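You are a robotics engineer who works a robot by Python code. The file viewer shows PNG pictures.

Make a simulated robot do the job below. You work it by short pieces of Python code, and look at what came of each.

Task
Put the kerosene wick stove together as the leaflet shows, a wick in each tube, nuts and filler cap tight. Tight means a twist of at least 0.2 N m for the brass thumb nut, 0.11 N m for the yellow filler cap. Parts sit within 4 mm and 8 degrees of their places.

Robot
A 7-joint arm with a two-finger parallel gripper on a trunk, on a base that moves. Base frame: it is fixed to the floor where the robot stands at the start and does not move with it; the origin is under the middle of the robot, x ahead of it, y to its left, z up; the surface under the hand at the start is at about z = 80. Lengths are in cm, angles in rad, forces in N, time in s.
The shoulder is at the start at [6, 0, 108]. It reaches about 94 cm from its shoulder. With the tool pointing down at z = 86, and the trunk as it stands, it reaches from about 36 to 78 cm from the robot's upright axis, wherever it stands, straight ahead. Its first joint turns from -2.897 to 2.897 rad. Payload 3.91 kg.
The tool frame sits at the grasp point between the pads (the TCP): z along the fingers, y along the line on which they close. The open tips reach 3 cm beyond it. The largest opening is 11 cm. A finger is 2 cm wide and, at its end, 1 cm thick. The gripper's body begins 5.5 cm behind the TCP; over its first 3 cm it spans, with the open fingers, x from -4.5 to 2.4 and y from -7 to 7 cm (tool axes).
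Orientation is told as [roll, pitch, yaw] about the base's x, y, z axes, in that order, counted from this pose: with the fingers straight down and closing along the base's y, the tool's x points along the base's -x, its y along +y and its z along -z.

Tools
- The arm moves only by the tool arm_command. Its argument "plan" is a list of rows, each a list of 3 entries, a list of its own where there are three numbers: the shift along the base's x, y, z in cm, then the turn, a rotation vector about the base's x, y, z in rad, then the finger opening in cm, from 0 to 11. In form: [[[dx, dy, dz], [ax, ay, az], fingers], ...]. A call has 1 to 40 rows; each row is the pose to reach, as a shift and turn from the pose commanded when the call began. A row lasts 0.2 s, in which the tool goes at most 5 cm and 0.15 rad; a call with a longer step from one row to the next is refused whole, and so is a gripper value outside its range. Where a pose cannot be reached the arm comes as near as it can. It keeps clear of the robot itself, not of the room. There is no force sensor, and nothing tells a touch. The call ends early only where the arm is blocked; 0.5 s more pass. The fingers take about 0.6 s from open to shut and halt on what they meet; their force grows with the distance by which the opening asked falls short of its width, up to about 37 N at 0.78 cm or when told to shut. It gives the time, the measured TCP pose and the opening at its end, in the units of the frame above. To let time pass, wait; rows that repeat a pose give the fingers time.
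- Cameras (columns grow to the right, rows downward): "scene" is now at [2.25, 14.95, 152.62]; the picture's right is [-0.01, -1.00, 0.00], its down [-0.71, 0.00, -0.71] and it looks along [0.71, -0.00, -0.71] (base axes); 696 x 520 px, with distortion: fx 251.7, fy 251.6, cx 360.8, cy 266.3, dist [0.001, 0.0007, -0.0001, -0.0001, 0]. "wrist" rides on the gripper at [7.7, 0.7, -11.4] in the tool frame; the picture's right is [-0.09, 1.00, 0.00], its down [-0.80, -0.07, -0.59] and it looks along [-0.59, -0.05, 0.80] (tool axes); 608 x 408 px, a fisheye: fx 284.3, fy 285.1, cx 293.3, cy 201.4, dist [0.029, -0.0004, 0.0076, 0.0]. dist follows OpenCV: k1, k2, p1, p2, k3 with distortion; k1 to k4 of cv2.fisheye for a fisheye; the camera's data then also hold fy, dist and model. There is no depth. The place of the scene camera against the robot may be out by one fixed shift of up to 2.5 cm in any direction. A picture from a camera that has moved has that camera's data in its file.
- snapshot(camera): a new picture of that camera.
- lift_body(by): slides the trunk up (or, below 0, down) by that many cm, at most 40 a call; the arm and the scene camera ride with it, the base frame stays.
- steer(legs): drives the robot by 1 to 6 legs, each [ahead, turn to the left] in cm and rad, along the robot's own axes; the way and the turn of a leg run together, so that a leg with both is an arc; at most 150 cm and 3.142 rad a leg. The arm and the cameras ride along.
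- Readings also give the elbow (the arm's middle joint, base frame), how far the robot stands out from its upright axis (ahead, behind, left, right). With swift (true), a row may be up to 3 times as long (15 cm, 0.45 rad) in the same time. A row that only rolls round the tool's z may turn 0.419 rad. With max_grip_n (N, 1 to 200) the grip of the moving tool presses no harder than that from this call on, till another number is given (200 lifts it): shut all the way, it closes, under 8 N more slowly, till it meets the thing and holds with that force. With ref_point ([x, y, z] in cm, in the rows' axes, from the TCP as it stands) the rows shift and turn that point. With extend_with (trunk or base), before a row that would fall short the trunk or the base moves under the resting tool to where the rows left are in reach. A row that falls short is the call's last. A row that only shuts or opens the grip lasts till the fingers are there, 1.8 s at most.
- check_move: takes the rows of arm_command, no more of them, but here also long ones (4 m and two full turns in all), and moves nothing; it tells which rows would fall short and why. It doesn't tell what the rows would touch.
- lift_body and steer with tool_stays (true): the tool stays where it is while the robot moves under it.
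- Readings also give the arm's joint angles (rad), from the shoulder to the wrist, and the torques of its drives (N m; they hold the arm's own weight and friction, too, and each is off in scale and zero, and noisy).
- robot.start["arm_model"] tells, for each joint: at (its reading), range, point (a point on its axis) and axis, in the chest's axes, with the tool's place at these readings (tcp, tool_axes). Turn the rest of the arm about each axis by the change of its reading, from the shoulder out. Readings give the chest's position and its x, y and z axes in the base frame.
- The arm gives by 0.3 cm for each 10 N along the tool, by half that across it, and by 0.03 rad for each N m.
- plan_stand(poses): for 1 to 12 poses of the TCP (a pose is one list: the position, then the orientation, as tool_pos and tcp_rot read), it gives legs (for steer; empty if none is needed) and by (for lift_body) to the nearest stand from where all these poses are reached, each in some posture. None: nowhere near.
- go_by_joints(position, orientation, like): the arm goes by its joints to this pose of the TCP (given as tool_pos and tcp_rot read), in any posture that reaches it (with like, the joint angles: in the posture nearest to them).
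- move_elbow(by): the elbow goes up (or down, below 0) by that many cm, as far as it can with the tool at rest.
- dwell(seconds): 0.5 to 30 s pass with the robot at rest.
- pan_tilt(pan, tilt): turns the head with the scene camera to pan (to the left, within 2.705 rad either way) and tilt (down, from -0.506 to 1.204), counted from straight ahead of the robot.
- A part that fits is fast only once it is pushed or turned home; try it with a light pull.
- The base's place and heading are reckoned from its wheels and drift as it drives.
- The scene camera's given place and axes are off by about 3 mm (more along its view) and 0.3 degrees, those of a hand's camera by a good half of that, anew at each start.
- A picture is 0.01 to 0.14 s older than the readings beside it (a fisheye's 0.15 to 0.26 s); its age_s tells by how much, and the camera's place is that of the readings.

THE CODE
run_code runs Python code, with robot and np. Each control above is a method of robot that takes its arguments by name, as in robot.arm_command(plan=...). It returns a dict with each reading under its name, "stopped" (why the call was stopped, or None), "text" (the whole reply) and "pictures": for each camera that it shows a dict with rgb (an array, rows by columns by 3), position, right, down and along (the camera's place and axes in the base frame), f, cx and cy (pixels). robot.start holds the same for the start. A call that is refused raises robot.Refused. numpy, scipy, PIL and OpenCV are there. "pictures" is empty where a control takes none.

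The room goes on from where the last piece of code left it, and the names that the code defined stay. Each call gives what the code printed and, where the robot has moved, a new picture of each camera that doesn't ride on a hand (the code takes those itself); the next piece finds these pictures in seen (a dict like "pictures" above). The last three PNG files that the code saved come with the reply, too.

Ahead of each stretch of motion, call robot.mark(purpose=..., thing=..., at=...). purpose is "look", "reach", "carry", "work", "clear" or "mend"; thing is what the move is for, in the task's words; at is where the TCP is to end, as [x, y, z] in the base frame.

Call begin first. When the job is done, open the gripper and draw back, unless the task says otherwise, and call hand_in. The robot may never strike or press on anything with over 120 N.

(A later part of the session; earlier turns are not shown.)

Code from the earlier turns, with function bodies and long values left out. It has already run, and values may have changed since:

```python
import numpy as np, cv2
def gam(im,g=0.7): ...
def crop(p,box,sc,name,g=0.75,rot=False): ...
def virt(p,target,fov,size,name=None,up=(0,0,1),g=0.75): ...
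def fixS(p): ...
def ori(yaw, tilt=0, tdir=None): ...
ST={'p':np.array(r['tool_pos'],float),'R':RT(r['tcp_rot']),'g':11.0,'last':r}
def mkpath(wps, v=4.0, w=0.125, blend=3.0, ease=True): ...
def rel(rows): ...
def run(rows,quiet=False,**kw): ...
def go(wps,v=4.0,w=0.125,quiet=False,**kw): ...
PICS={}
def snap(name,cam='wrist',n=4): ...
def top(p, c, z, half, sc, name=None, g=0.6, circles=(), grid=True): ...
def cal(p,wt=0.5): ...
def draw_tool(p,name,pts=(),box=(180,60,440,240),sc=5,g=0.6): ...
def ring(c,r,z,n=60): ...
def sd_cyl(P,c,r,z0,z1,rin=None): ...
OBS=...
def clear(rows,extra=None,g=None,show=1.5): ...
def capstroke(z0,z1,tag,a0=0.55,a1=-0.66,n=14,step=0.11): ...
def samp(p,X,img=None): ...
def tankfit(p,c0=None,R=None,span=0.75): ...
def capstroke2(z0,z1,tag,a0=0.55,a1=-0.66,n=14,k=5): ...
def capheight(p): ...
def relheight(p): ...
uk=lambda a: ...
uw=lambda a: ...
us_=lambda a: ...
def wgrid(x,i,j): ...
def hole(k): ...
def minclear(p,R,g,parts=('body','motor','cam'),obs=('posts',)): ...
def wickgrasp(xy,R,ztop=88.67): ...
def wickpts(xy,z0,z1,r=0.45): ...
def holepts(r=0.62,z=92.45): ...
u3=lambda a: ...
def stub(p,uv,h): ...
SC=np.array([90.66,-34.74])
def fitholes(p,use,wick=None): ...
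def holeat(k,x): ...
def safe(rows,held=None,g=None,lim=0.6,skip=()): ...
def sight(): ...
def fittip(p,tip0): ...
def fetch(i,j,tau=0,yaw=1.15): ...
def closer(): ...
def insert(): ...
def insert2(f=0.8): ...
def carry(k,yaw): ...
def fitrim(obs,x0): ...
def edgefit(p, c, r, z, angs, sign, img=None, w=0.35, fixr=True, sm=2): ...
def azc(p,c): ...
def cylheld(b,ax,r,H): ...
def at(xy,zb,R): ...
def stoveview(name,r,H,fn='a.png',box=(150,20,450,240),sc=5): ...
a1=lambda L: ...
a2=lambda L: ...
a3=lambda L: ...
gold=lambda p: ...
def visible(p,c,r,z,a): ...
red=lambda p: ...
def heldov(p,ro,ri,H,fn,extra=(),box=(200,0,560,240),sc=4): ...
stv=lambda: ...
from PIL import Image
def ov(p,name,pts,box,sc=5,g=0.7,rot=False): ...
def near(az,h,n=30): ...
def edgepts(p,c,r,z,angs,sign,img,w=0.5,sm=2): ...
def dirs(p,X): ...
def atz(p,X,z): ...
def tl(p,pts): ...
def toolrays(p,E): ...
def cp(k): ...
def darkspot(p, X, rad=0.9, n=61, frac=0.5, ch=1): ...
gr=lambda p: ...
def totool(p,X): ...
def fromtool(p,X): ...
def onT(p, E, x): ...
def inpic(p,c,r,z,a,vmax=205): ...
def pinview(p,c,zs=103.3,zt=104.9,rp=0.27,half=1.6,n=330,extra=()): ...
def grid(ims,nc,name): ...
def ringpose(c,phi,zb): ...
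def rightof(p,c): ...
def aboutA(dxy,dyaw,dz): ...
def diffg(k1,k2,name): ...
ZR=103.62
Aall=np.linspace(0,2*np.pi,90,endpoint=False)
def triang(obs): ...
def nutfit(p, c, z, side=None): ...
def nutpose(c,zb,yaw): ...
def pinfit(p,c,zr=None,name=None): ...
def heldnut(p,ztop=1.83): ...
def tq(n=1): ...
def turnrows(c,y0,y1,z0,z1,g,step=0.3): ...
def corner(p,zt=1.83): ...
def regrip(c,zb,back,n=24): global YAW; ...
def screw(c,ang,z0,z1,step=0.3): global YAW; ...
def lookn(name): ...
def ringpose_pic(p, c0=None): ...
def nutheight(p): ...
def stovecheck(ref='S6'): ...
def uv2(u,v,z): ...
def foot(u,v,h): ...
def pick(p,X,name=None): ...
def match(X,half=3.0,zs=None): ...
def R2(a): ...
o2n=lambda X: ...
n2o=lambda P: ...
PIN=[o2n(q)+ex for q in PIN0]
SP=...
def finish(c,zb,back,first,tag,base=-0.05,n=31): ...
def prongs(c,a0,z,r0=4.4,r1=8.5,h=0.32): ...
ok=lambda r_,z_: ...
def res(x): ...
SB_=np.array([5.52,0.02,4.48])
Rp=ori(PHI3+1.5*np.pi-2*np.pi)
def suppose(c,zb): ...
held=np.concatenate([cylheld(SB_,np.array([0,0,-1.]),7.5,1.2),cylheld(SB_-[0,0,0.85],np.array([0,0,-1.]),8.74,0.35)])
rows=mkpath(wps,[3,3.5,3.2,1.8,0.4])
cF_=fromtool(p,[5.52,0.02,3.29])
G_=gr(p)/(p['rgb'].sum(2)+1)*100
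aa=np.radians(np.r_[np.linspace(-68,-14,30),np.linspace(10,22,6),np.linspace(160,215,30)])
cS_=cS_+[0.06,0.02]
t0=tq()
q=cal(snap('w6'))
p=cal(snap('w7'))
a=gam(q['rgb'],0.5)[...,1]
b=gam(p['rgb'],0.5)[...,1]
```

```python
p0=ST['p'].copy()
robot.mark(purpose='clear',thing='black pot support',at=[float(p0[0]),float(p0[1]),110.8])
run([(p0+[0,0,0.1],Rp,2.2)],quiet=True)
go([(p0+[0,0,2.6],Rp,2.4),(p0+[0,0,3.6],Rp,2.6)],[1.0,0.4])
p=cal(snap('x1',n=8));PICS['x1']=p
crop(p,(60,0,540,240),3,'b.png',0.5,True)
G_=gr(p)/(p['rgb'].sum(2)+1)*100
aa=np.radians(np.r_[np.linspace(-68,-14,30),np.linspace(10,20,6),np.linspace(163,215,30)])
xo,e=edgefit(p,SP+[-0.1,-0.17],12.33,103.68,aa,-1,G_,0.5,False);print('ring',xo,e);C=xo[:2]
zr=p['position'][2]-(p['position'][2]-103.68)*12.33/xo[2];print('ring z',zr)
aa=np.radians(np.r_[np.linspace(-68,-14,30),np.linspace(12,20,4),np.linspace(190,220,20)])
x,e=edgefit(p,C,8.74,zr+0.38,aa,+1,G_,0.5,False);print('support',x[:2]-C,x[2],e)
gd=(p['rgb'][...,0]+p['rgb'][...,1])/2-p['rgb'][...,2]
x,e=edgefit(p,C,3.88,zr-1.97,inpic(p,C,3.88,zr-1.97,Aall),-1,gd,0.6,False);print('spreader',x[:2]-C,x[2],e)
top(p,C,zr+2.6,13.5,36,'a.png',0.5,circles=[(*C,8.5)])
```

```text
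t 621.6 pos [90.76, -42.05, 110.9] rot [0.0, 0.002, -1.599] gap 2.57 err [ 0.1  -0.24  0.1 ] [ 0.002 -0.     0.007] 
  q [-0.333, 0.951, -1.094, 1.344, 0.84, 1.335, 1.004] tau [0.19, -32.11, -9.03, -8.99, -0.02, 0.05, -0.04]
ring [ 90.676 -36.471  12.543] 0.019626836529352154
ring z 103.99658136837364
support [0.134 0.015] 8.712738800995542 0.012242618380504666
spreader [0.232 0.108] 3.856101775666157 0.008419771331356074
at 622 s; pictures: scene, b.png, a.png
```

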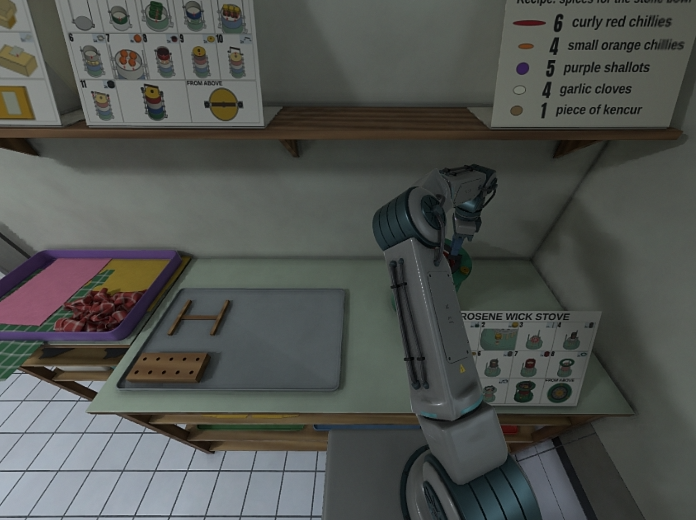

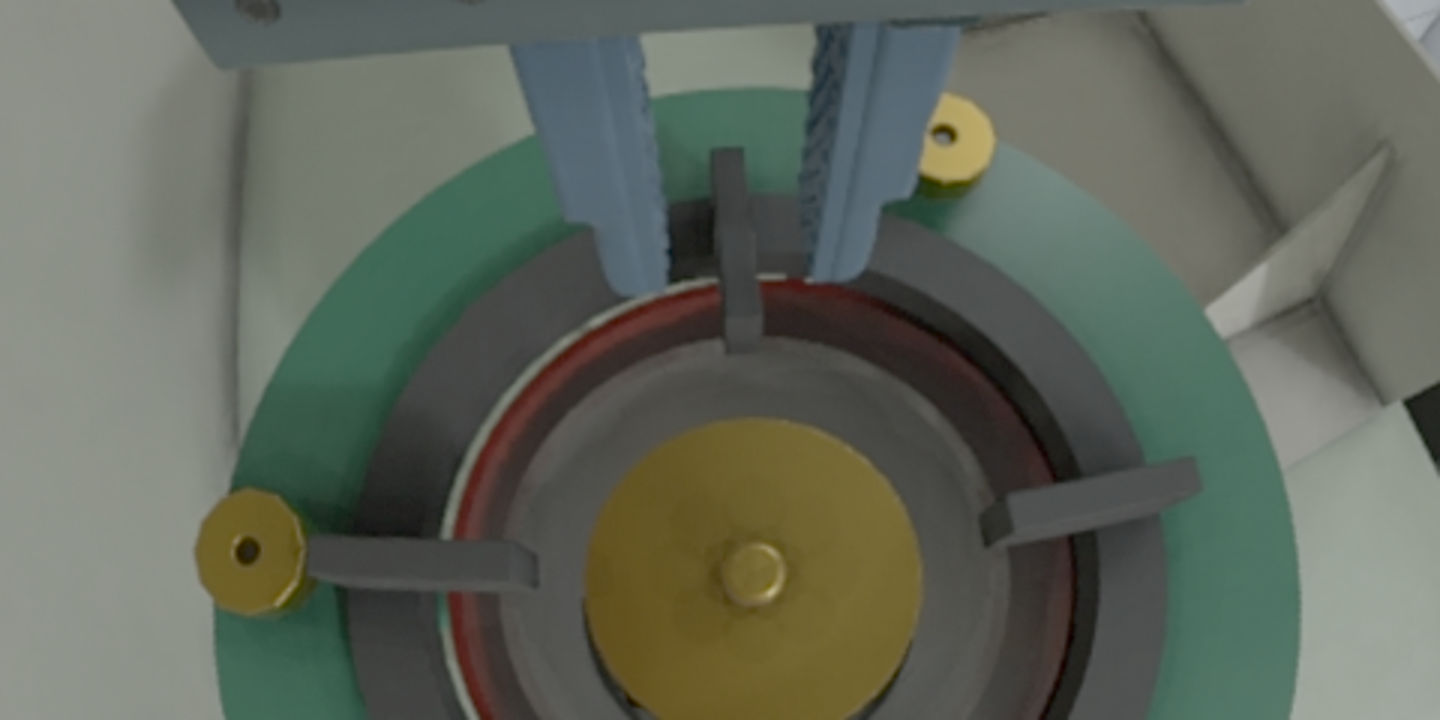

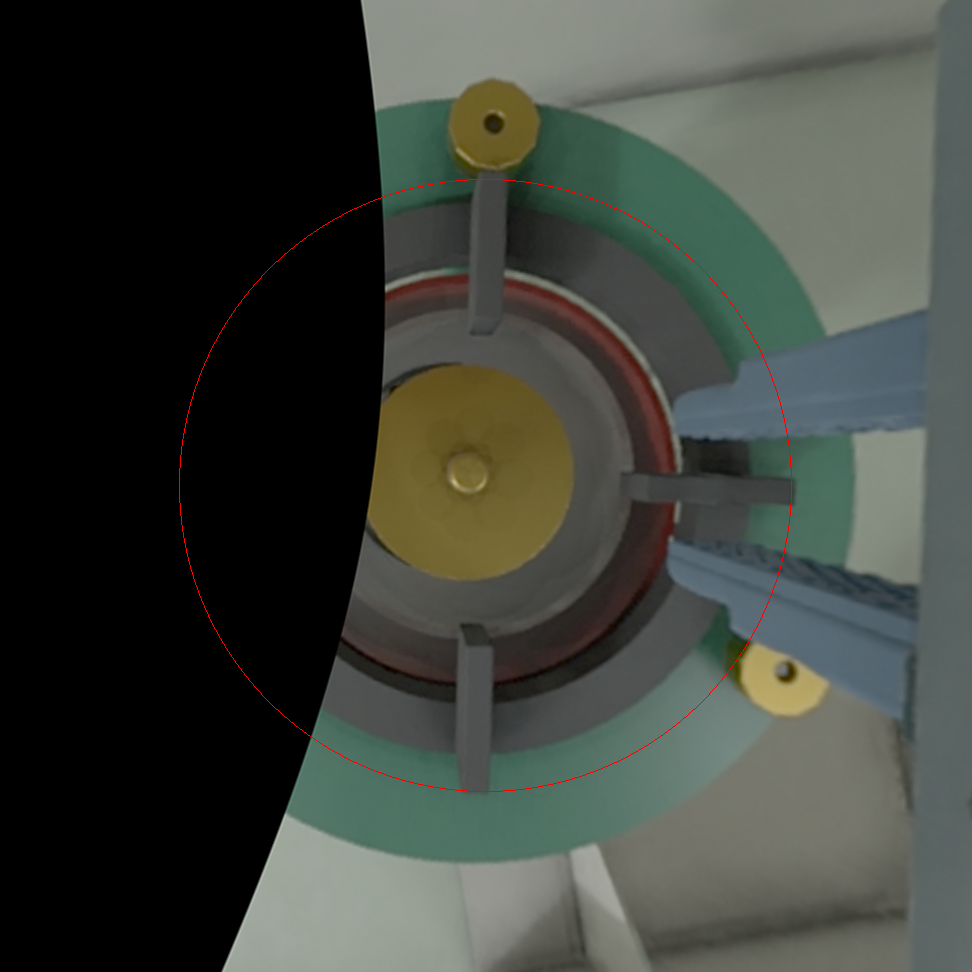

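```python
OBS['support']=lambda P: sd_cyl(P,SP,8.74,103.6,106.35,4.3)
pe=np.array([68,-14,116.])
wps=[(np.array([80,-36,111.3]),Rp,5),(pe,ori(-1.3),9)]
rows=mkpath(wps,[2.5,3.5]);clear(rows,show=4)
print(robot.check_move(plan=rel(rows))['text'])
robot.mark(purpose='clear',thing='kerosene wick stove',at=[float(v) for v in pe])
r=run(rows)
S=fixS(snap('S11','scene',12))
virt(S,[*SP,93],26,(900,900),'a.png',g=0.6)
p=cal(snap('x2',n=6));crop(p,(0,0,608,408),2,'b.png',0.55,True)
```

```text
14 rows {('finger', 'support'): (1.48, 0), ('wrist', 'shelf'): (3.48, 0), ('finger', 'nutR'): (3.64, 0)}
every row is in reach
t 625.4 pos [67.84, -14.3, 116.0] rot [0.002, 0.0, -1.301] gap 8.97 err [-0.16 -0.3   0.  ] [ 0.001 -0.002 -0.001] 
  q [-1.419, 0.623, -1.401, 1.925, 0.668, 1.183, 1.234] tau [0.57, -19.0, -7.31, -10.3, 0.07, 0.03, -0.07]
at 625 s; pictures: scene, a.png, b.png
```

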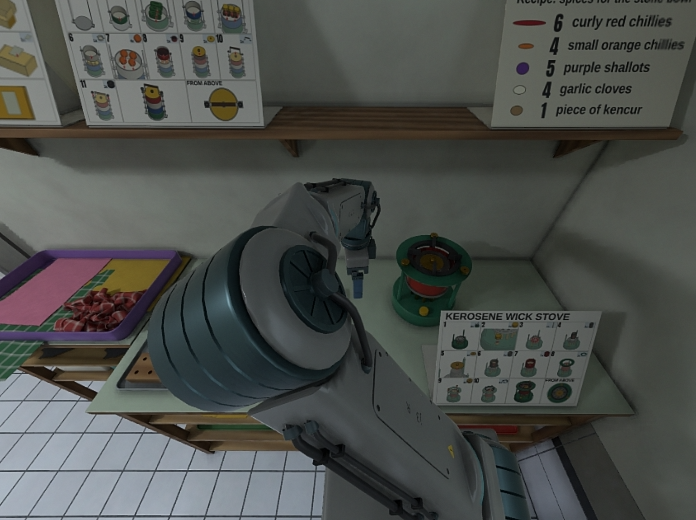

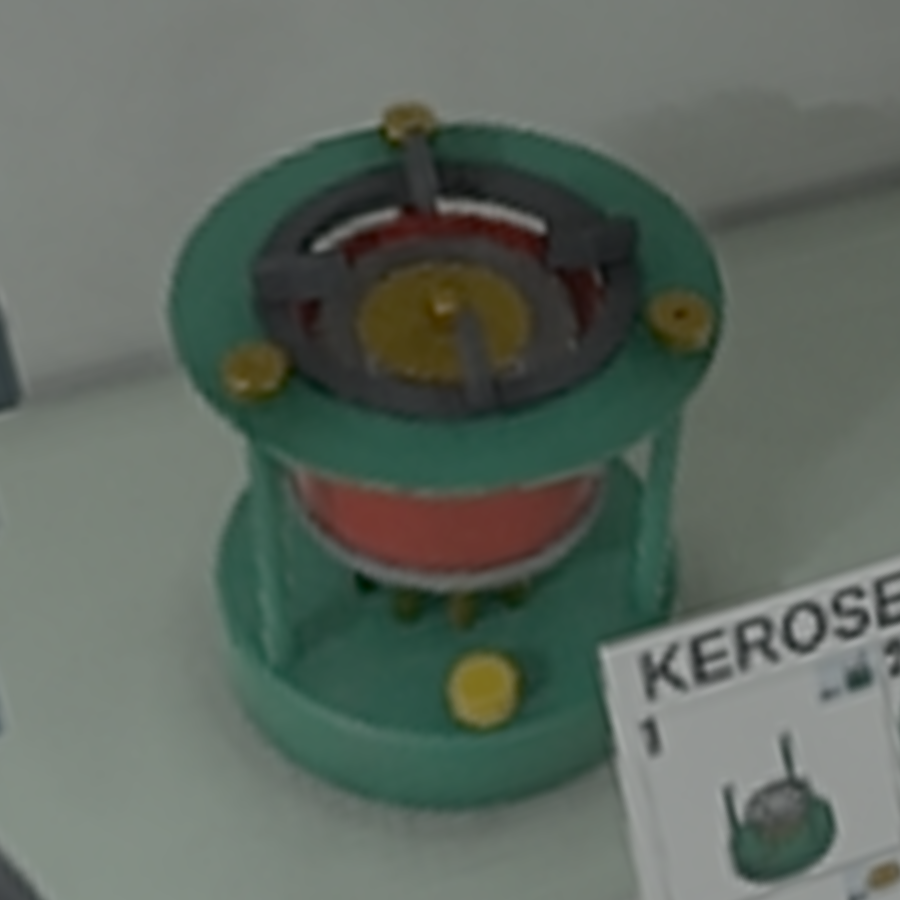

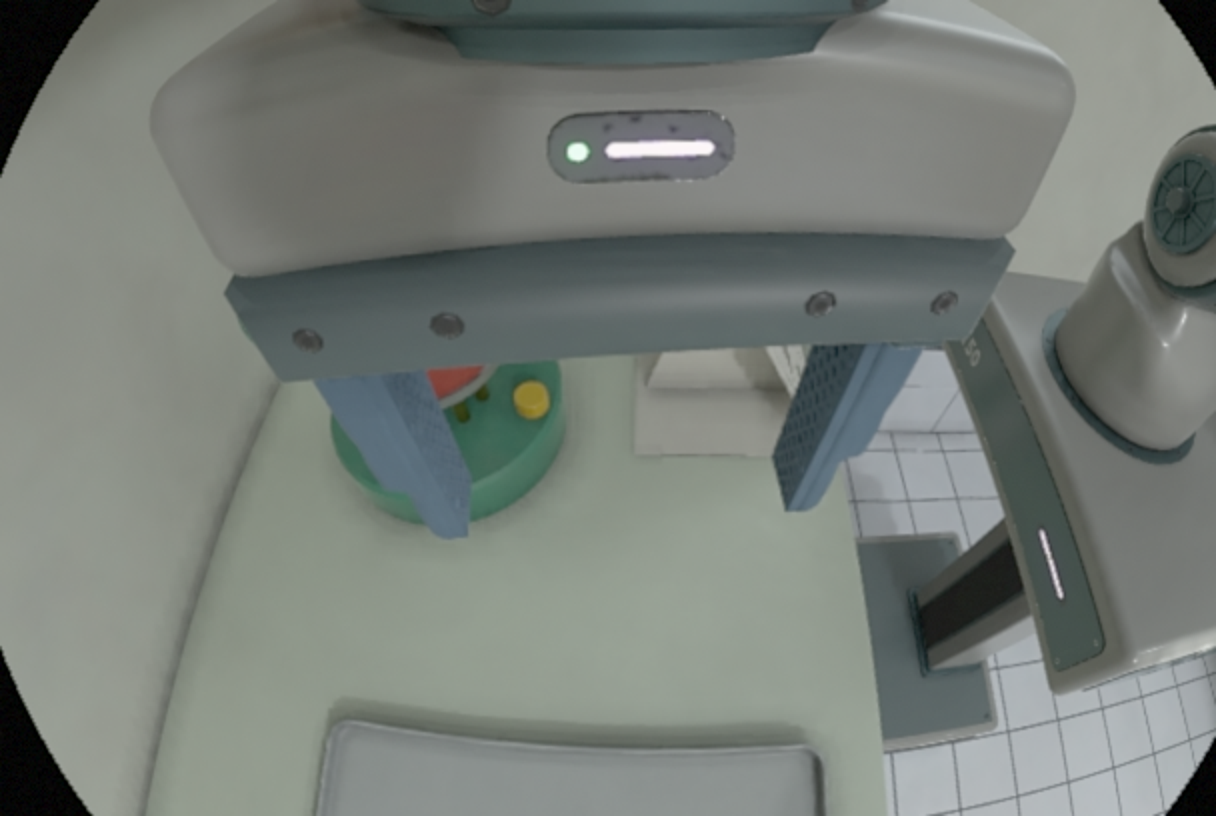

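```python
def gainview(k,c,z,half,g=0.45):
    q=cp(k);X=np.r_[c,z];d=np.linalg.norm(X-q['position']);return virt(q,X,2*np.degrees(np.arctan(half/d)),(500,500),None,(0,0,1),g)
print([k for k in PICS if k[0] in 'NO'])
grid([gainview(k,SC,93.5,8) for k in ('M5','N5','O3','O4','o7','d8')],3,'a.png')
```

```text
['N1', 'N2', 'N3', 'N4', 'N5', 'O1', 'O2', 'O3', 'O4', 'O5']
at 625 s; pictures: a.png
```

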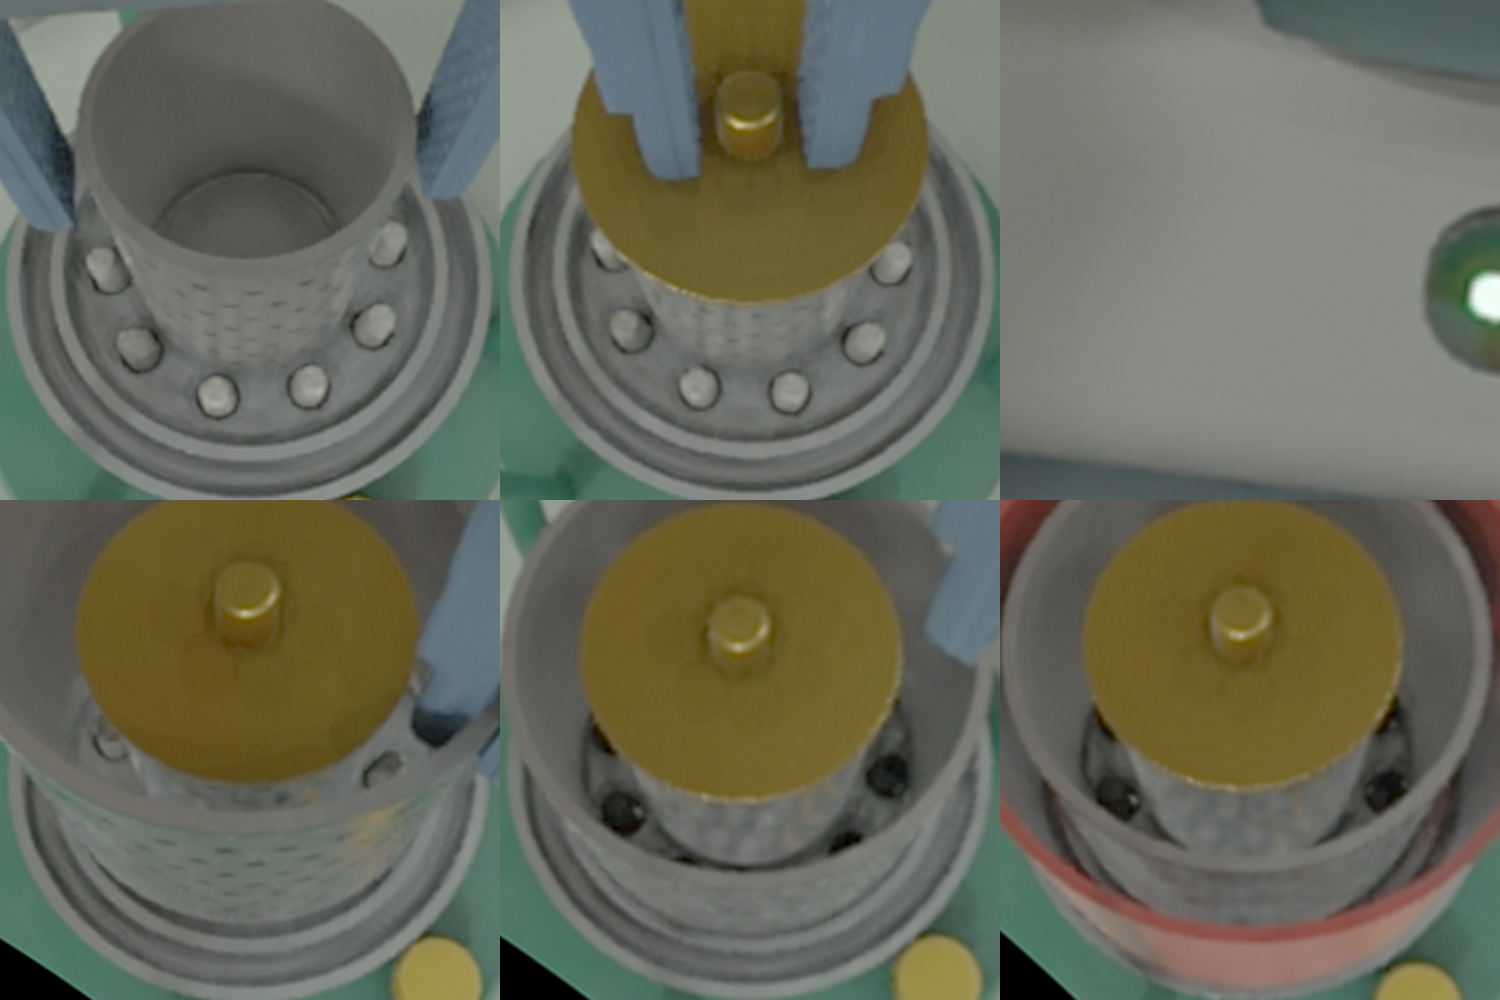

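Request:
hand_in()

```text
Handed in.
```

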